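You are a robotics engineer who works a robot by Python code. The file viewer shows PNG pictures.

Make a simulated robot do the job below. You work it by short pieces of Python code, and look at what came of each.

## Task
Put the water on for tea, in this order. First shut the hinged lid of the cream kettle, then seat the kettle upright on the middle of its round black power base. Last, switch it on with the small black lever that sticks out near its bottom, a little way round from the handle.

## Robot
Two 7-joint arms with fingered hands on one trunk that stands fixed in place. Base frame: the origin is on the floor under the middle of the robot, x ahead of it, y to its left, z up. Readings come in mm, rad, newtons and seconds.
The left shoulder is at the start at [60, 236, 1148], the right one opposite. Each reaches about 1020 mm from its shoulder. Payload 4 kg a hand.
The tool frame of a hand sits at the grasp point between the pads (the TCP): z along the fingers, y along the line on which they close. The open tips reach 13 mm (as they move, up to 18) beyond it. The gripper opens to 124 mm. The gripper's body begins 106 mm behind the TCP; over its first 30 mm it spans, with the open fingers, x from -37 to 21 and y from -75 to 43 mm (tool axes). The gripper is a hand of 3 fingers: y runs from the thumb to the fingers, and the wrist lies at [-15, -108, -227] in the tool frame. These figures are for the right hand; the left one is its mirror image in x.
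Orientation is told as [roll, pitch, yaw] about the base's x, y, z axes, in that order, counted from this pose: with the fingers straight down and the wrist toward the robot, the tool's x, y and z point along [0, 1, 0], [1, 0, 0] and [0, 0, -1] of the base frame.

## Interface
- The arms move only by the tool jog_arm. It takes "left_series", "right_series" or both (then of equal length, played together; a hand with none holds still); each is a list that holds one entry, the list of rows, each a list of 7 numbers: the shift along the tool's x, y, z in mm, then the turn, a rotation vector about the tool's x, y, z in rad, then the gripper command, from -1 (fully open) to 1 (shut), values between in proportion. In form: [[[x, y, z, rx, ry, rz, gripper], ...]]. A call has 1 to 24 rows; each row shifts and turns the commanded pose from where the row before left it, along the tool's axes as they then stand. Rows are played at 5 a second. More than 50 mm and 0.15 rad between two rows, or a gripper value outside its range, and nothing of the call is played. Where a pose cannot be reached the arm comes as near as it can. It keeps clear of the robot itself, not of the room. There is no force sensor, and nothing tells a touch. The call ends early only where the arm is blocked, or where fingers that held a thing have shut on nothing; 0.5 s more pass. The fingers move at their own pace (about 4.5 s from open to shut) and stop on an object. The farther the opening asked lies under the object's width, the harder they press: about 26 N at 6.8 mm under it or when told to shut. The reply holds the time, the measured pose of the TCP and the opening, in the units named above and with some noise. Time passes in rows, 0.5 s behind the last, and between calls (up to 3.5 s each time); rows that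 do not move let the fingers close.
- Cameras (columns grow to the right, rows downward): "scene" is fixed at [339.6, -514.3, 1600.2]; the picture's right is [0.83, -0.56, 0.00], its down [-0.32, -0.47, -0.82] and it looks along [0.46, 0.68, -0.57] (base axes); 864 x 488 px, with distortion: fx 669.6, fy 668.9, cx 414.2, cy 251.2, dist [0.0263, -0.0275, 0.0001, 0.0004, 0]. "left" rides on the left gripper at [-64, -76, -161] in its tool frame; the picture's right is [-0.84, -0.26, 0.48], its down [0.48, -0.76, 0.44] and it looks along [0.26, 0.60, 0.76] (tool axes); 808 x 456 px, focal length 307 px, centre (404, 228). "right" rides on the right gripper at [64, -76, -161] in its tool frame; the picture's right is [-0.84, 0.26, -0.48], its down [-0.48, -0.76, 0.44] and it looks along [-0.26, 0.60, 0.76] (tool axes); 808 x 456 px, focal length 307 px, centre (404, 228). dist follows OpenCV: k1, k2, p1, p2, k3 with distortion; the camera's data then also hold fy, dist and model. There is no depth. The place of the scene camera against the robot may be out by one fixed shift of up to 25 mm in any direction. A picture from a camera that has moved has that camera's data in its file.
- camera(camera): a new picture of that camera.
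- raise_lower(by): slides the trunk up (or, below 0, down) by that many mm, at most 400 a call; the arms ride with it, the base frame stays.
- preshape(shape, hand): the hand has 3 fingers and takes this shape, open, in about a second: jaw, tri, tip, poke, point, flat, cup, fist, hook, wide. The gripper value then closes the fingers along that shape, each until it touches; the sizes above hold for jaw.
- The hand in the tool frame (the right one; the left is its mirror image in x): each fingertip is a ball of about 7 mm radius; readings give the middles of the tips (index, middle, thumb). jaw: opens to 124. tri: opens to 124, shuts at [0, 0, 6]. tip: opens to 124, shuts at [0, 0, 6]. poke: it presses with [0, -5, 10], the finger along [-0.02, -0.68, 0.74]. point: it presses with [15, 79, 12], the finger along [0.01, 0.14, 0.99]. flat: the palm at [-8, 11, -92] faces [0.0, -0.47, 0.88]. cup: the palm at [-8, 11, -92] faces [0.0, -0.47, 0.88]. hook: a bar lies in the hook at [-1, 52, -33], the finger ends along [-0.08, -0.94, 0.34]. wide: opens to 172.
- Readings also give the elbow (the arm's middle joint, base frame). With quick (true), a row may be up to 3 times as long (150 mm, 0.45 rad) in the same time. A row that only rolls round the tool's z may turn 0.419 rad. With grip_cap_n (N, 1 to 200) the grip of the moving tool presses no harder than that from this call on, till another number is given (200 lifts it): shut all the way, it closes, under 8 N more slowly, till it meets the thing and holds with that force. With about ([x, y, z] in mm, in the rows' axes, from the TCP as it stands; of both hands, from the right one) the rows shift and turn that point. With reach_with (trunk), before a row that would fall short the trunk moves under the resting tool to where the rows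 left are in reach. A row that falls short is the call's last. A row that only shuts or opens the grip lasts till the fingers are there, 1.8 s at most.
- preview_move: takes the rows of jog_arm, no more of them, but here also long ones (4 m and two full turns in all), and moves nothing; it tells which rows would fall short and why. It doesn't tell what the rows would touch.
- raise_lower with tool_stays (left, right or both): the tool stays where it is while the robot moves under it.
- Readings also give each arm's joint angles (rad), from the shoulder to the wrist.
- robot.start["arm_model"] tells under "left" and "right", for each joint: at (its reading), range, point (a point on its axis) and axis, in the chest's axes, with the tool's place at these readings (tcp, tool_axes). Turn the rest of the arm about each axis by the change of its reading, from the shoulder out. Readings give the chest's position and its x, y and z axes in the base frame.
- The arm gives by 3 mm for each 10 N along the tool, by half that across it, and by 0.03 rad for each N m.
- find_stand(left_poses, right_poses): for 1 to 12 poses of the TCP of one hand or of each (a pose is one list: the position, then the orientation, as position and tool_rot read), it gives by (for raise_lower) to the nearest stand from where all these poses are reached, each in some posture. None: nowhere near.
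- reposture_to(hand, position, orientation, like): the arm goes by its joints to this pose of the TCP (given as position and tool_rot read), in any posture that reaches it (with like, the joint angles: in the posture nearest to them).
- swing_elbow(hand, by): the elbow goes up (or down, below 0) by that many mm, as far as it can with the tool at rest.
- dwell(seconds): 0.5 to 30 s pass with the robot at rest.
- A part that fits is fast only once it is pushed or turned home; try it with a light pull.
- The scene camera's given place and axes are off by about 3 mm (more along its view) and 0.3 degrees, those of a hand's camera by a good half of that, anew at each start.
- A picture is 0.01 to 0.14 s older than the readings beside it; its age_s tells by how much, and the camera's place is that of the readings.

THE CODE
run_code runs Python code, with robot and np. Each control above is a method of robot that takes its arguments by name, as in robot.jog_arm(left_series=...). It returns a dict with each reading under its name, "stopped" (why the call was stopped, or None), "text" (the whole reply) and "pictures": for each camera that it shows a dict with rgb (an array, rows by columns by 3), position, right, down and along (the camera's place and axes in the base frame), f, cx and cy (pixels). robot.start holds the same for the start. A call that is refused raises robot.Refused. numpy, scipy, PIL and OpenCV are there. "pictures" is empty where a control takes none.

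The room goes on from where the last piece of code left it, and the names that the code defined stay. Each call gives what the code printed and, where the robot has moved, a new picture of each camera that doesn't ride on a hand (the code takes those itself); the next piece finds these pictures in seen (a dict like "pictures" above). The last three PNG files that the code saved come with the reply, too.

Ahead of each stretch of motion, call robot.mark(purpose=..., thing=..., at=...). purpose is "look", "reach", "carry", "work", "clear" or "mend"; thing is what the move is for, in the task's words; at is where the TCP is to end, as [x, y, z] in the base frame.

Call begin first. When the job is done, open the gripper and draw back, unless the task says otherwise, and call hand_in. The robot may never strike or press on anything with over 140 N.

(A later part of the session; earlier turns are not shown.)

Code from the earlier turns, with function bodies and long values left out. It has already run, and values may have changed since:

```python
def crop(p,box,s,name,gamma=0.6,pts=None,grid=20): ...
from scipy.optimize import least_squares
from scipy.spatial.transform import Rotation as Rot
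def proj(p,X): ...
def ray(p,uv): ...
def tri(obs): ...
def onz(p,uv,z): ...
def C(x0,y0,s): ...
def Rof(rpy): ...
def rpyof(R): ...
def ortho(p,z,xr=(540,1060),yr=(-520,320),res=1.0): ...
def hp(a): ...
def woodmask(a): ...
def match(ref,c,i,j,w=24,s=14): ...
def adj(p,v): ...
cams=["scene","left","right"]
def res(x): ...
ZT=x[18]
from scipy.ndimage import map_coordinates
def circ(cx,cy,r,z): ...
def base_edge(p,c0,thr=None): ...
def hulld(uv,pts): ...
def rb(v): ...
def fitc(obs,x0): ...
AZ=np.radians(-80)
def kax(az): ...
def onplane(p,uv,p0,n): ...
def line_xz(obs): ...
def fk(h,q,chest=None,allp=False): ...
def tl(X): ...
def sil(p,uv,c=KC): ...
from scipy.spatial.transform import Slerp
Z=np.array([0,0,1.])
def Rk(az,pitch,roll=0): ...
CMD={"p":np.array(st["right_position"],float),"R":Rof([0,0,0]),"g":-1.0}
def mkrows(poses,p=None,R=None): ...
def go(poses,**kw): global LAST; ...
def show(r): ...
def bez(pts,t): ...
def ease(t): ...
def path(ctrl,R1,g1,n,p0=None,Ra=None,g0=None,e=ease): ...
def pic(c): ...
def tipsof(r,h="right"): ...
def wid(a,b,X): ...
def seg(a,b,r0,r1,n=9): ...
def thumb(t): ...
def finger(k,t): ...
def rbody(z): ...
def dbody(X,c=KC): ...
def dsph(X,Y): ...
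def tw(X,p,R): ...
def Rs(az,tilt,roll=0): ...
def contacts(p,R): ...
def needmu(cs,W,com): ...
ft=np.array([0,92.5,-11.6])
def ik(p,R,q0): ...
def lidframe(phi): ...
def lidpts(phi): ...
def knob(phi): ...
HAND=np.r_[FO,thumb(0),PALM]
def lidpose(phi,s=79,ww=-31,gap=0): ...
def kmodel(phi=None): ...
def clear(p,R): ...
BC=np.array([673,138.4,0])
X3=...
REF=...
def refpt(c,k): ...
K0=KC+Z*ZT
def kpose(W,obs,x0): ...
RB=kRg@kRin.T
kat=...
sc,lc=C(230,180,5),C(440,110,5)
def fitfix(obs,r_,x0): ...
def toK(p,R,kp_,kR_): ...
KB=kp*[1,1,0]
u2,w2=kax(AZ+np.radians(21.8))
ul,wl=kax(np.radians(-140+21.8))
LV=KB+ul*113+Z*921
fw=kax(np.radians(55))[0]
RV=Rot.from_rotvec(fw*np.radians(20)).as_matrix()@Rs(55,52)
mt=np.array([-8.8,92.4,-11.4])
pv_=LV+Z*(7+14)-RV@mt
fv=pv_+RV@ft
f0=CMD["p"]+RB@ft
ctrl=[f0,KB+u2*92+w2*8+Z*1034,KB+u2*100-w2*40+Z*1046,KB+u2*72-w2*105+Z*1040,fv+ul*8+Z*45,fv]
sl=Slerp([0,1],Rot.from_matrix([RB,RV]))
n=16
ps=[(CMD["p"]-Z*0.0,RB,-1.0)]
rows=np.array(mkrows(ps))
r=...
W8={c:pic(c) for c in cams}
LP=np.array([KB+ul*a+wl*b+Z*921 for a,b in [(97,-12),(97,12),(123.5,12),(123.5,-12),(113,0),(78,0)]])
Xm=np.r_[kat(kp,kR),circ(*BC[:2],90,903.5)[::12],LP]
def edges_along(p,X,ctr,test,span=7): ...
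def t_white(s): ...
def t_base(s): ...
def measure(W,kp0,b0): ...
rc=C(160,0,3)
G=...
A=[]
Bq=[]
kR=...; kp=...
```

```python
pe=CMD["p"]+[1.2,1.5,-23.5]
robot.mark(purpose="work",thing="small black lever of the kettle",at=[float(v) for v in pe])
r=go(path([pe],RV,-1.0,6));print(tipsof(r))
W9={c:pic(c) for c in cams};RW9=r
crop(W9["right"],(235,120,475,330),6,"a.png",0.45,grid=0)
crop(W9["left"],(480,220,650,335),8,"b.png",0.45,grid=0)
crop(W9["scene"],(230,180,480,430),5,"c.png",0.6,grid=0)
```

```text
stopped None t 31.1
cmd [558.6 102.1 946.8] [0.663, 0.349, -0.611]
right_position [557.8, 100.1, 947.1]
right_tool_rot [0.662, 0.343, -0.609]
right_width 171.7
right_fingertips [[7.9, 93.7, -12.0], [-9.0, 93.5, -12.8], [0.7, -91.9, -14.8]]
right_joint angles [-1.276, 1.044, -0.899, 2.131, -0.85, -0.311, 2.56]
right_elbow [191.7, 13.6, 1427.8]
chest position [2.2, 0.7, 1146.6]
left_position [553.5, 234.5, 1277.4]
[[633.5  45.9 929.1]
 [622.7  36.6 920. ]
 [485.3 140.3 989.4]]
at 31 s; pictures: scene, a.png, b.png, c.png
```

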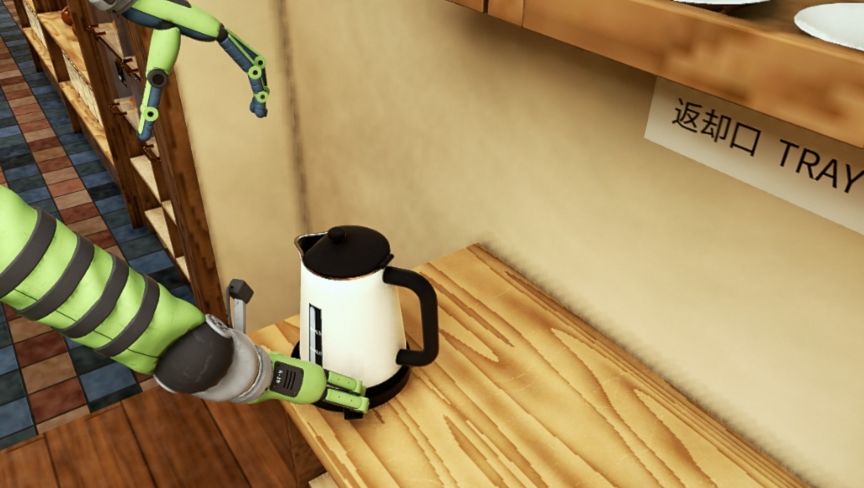

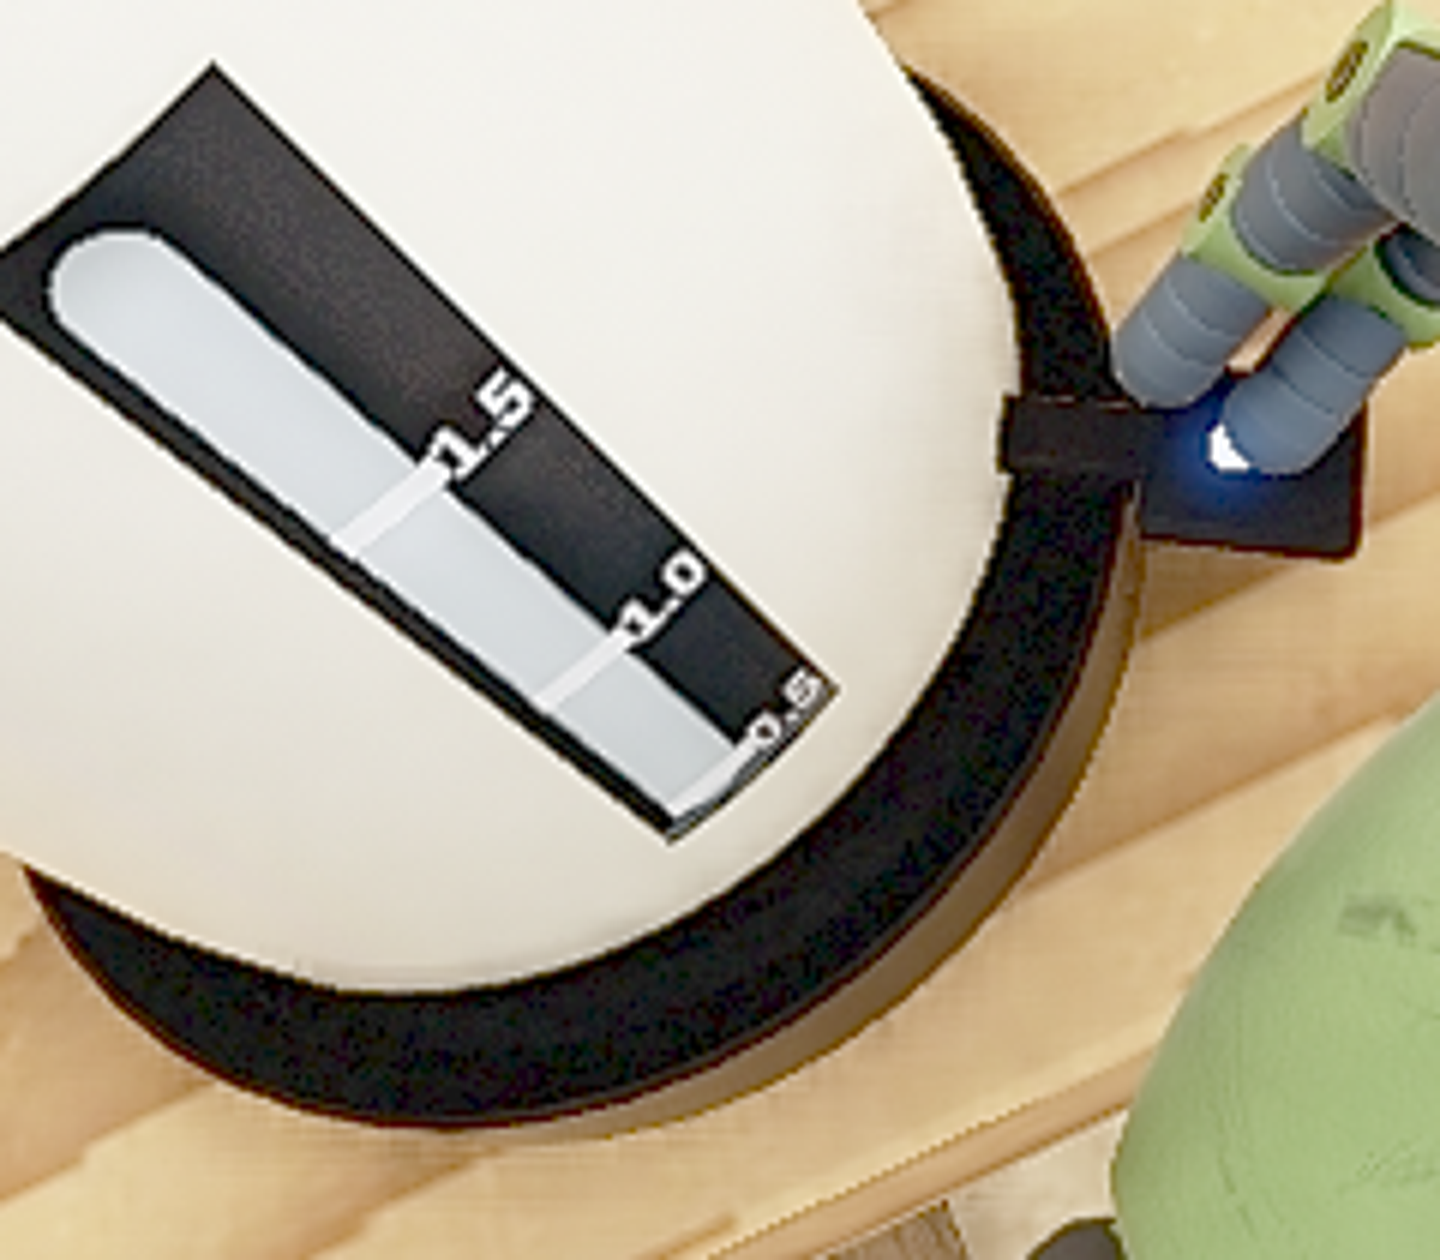

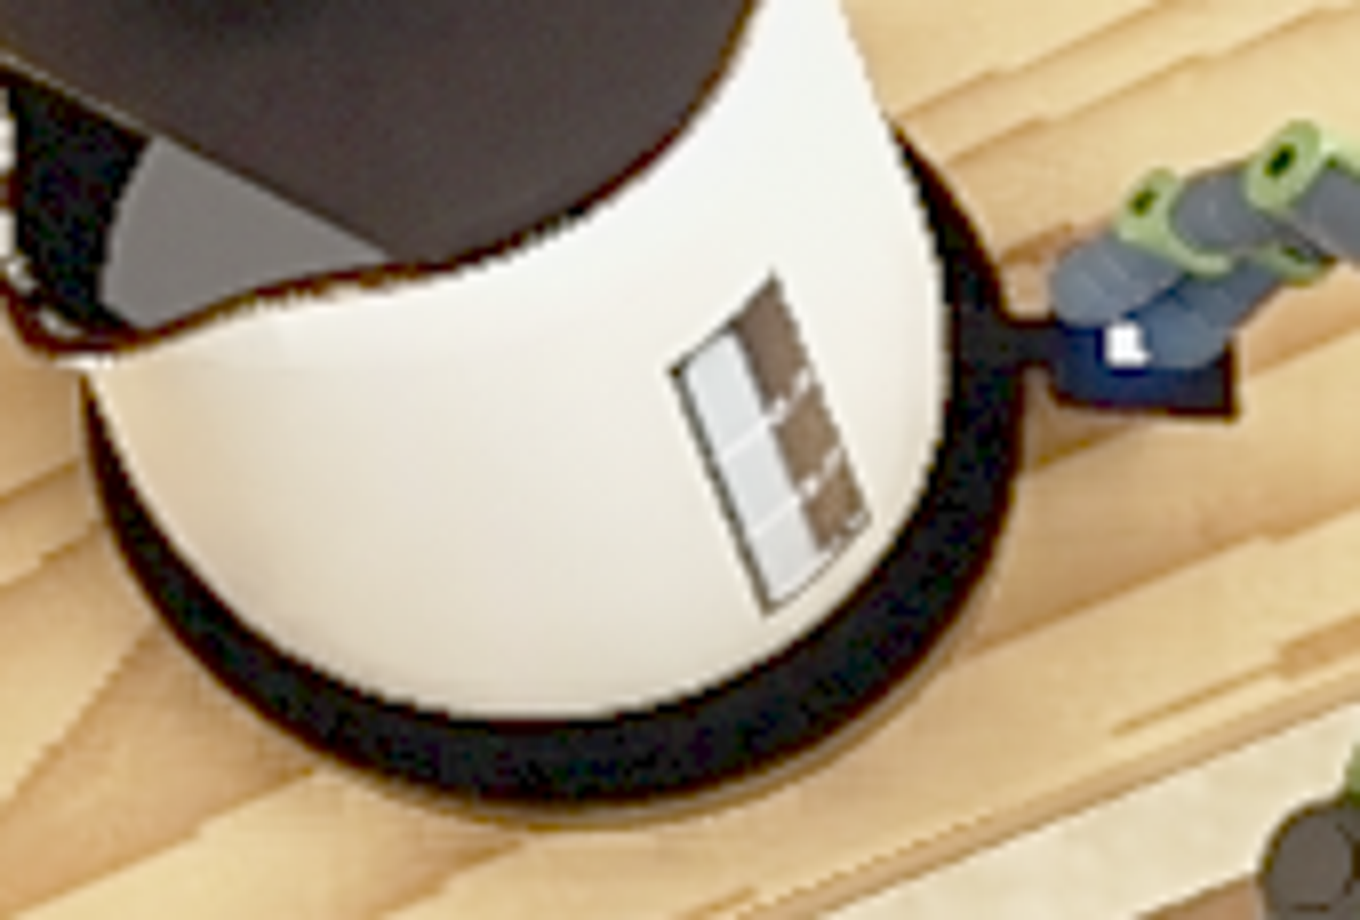

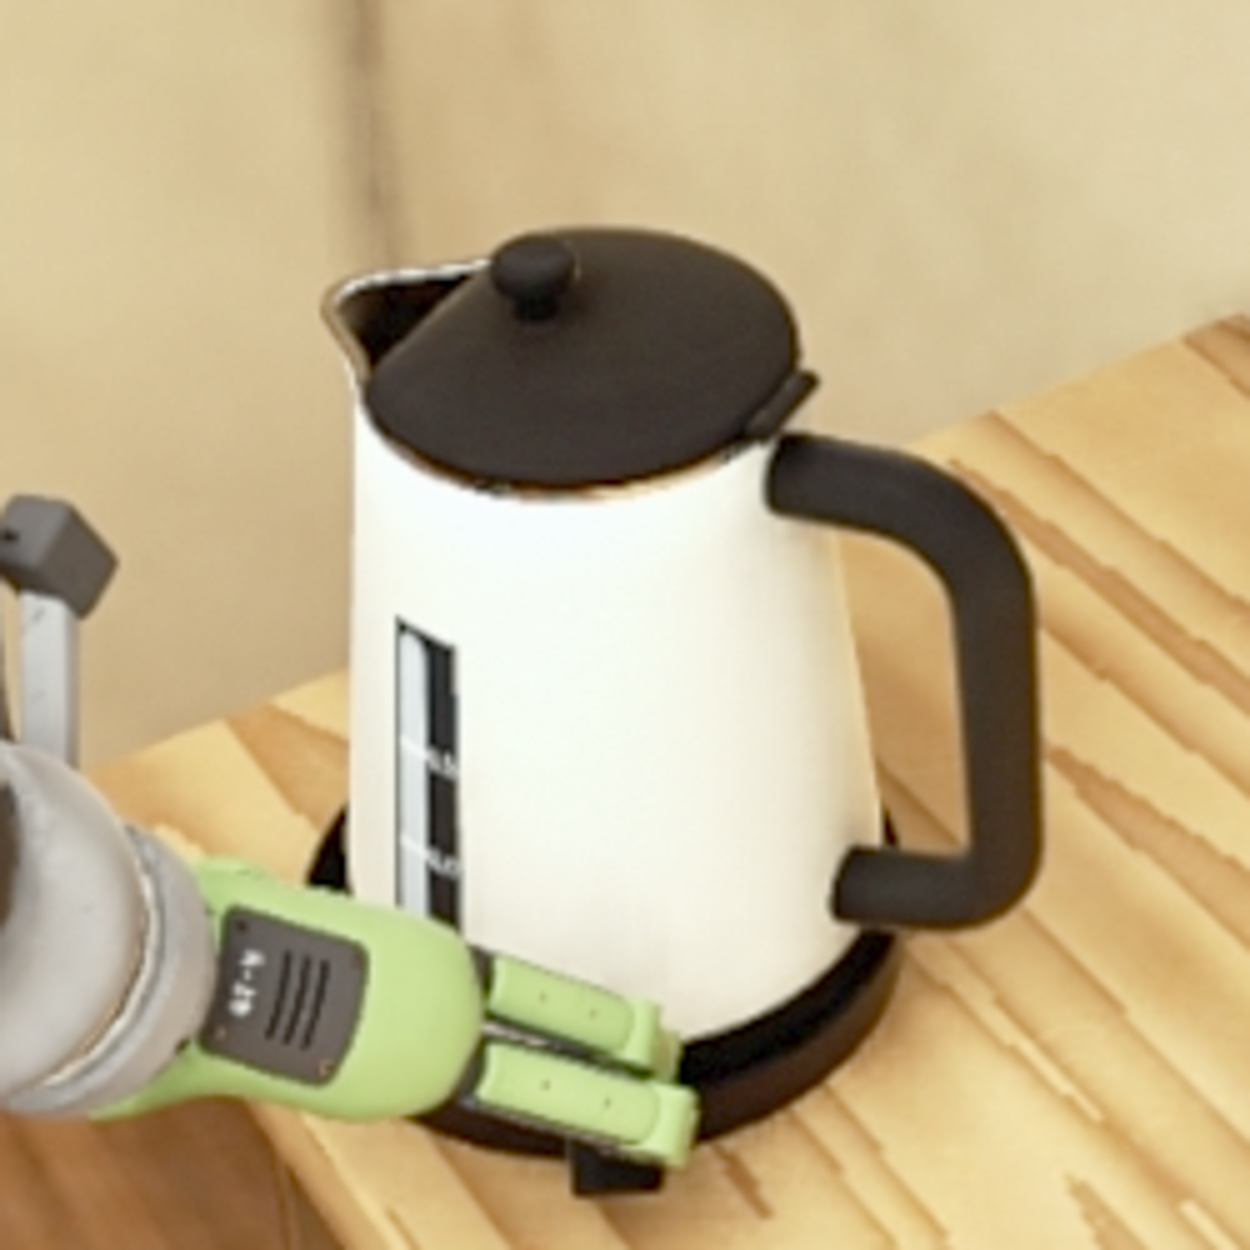

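```python
p0=CMD["p"];pe=p0+ul*100+Z*130
robot.mark(purpose="clear",thing="small black lever of the kettle",at=[float(v) for v in pe])
r=go(path([p0+Z*70+ul*10,pe],RV,-1.0,8))
W10={c:pic(c) for c in cams}
crop(W10["right"],(0,0,808,456),2,"a.png",0.7,grid=0)
crop(W10["left"],(440,110,700,350),5,"b.png",0.6,grid=0)
crop(W10["scene"],(230,180,480,430),5,"c.png",0.6,grid=0)
_=measure(W10,[678,137],[674,138])
```

```text
stopped None t 33.3
cmd [ 511.3   14.  1076.8] [0.663, 0.349, -0.611]
right_position [508.8, 12.9, 1076.8]
right_tool_rot [0.664, 0.347, -0.609]
right_width 171.7
right_fingertips [[7.9, 93.7, -12.0], [-9.3, 92.8, -12.1], [0.7, -91.9, -14.8]]
right_joint angles [-1.241, 0.408, -0.831, 2.323, -1.093, 0.079, 2.433]
right_elbow [147.8, -205.9, 1537.3]
chest position [1.1, -0.4, 1145.5]
left_position [553.6, 234.0, 1277.4]
{'scene': (18, 35), 'left': (36, 68), 'right': (35, 71)}
kettle ring (array([679.3, 136.2, 915.1]), np.float64(1.0881302049435957)) (array([680.2, 136.6,  79.6, 915.2]), np.float64(1.0628916690749042))
['scene', 'left', 'right'] base [675.1 137.6] 1.11 kettle [679.6 136.7] 1.14
['scene'] base [675.5 137.4] 1.31 kettle [675.8 137.9] 0.62
['left'] base [674.9 139. ] 1.18 kettle [679.5 137.1] 0.44
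['right'] base [675.  136.8] 0.72 kettle [680.  135.7] 1.24
at 33 s; pictures: scene, a.png, b.png, c.png
```

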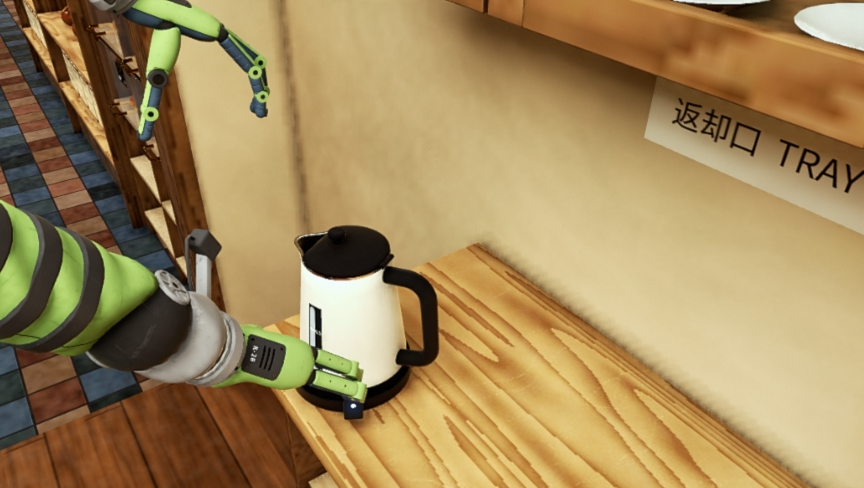

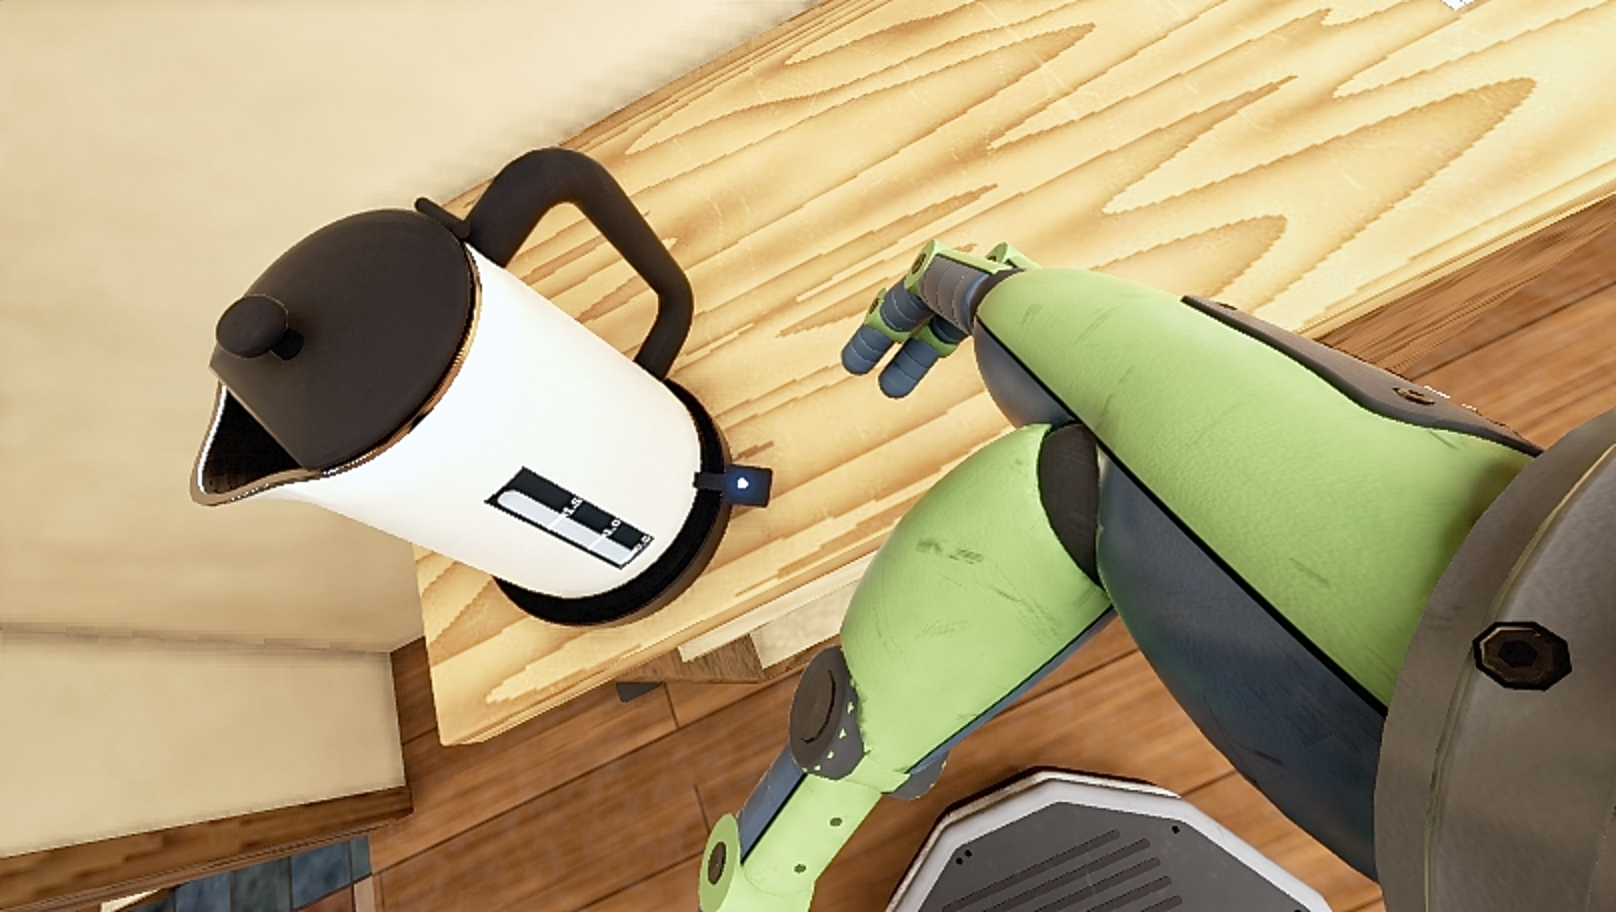

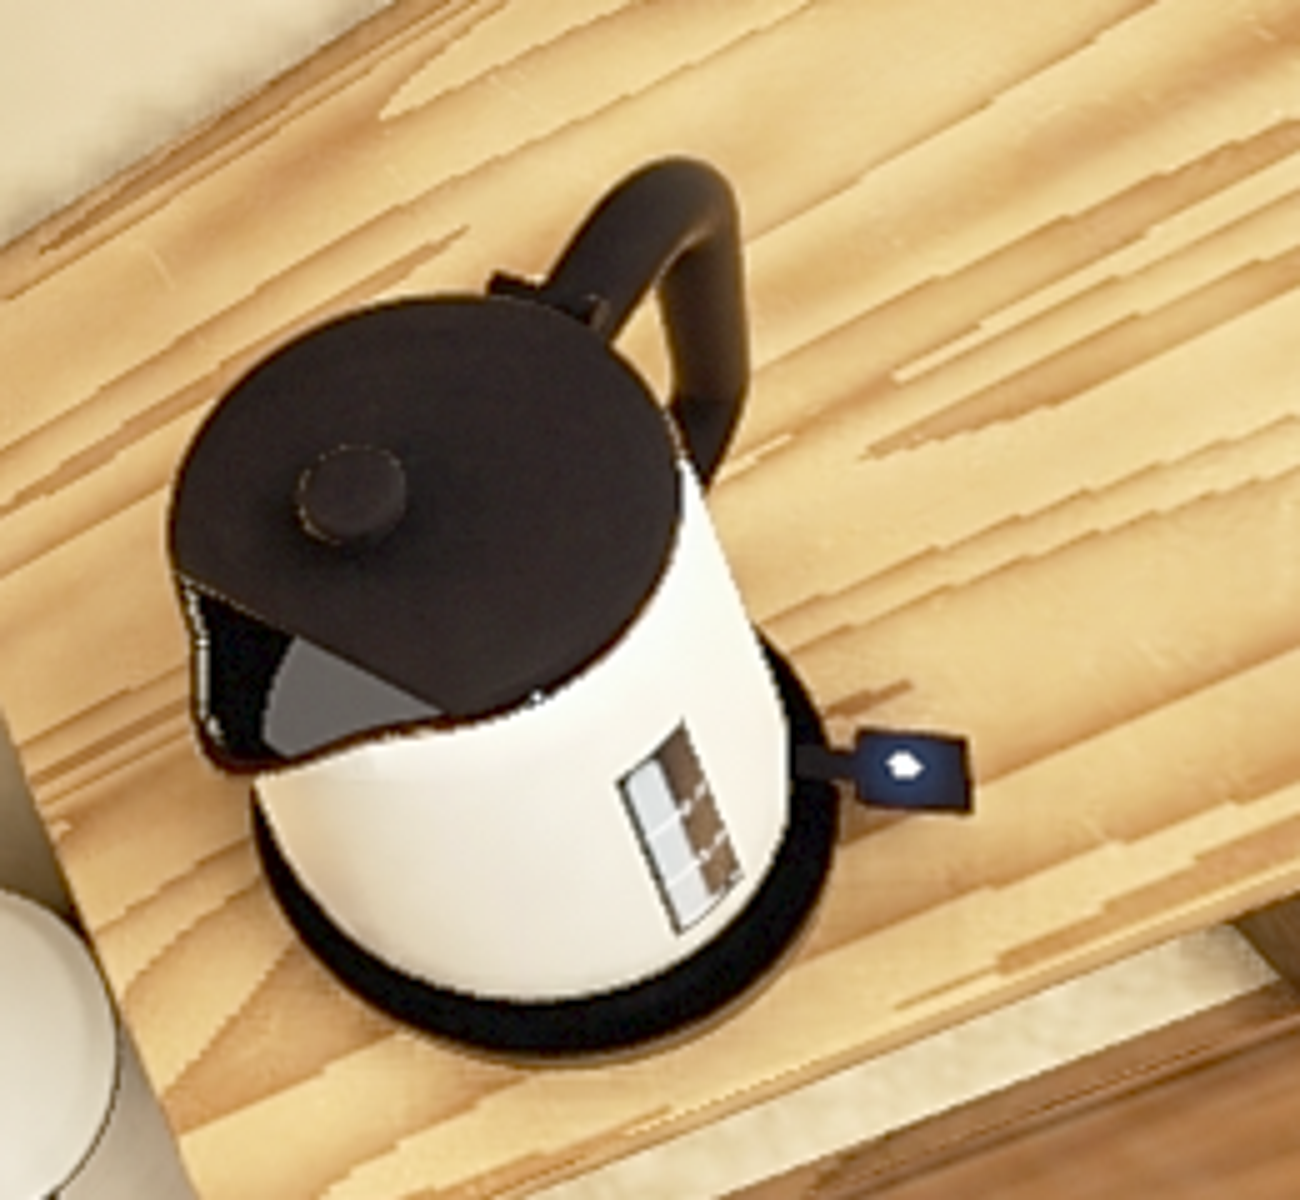

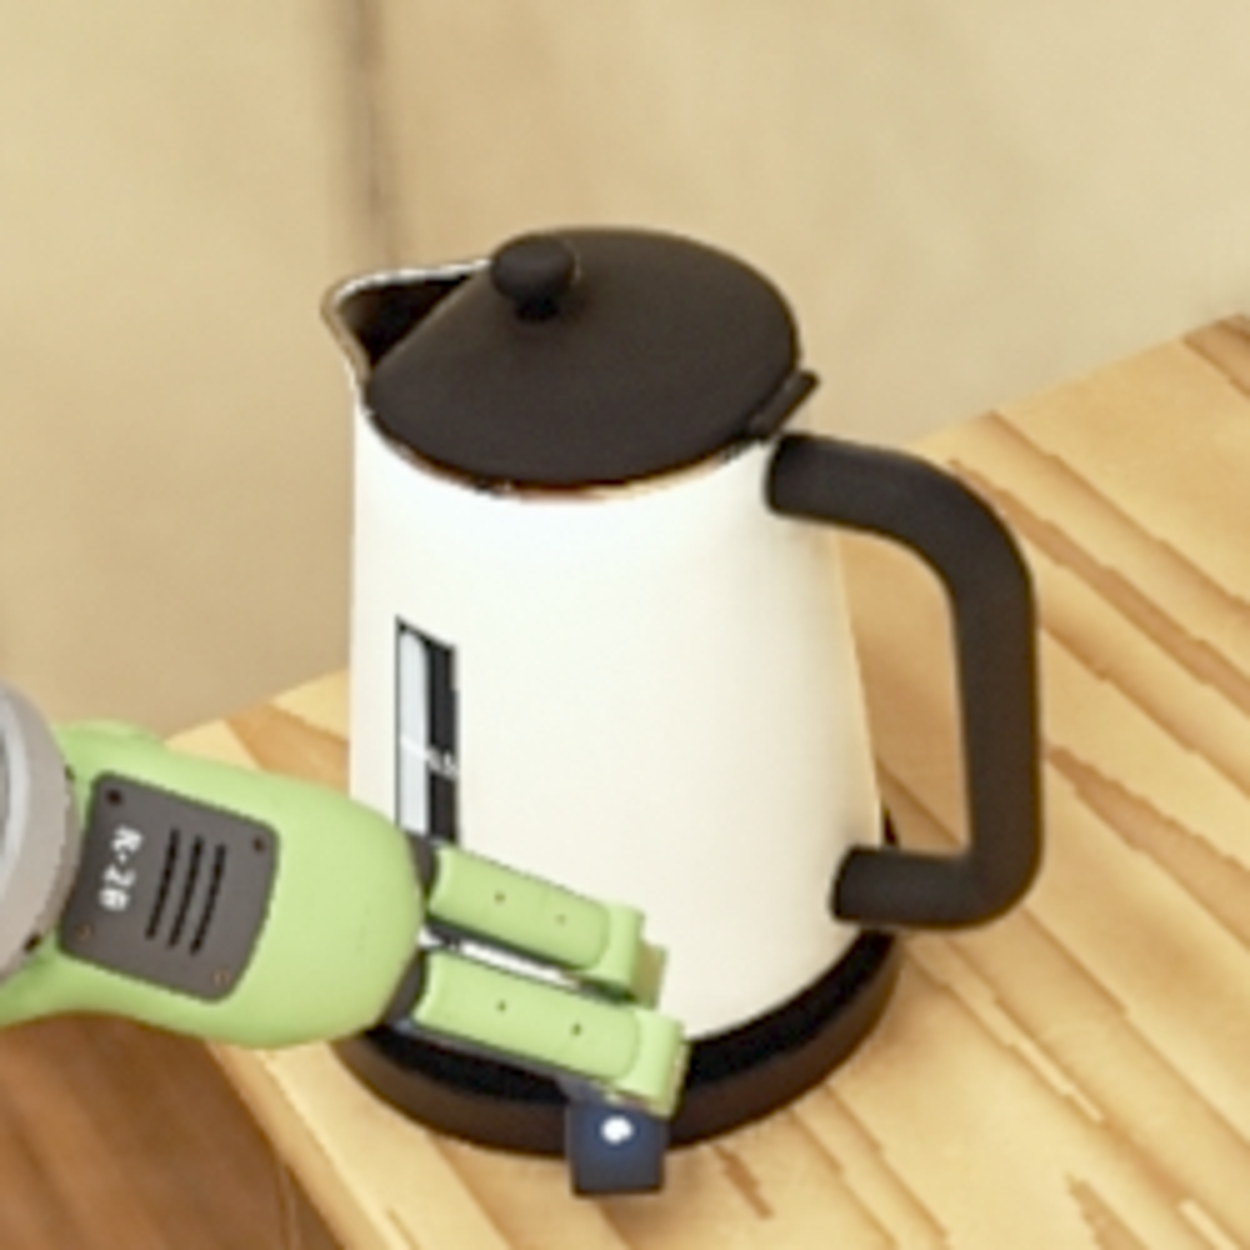

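Request:
hand_in()

```text
Handed in.
```

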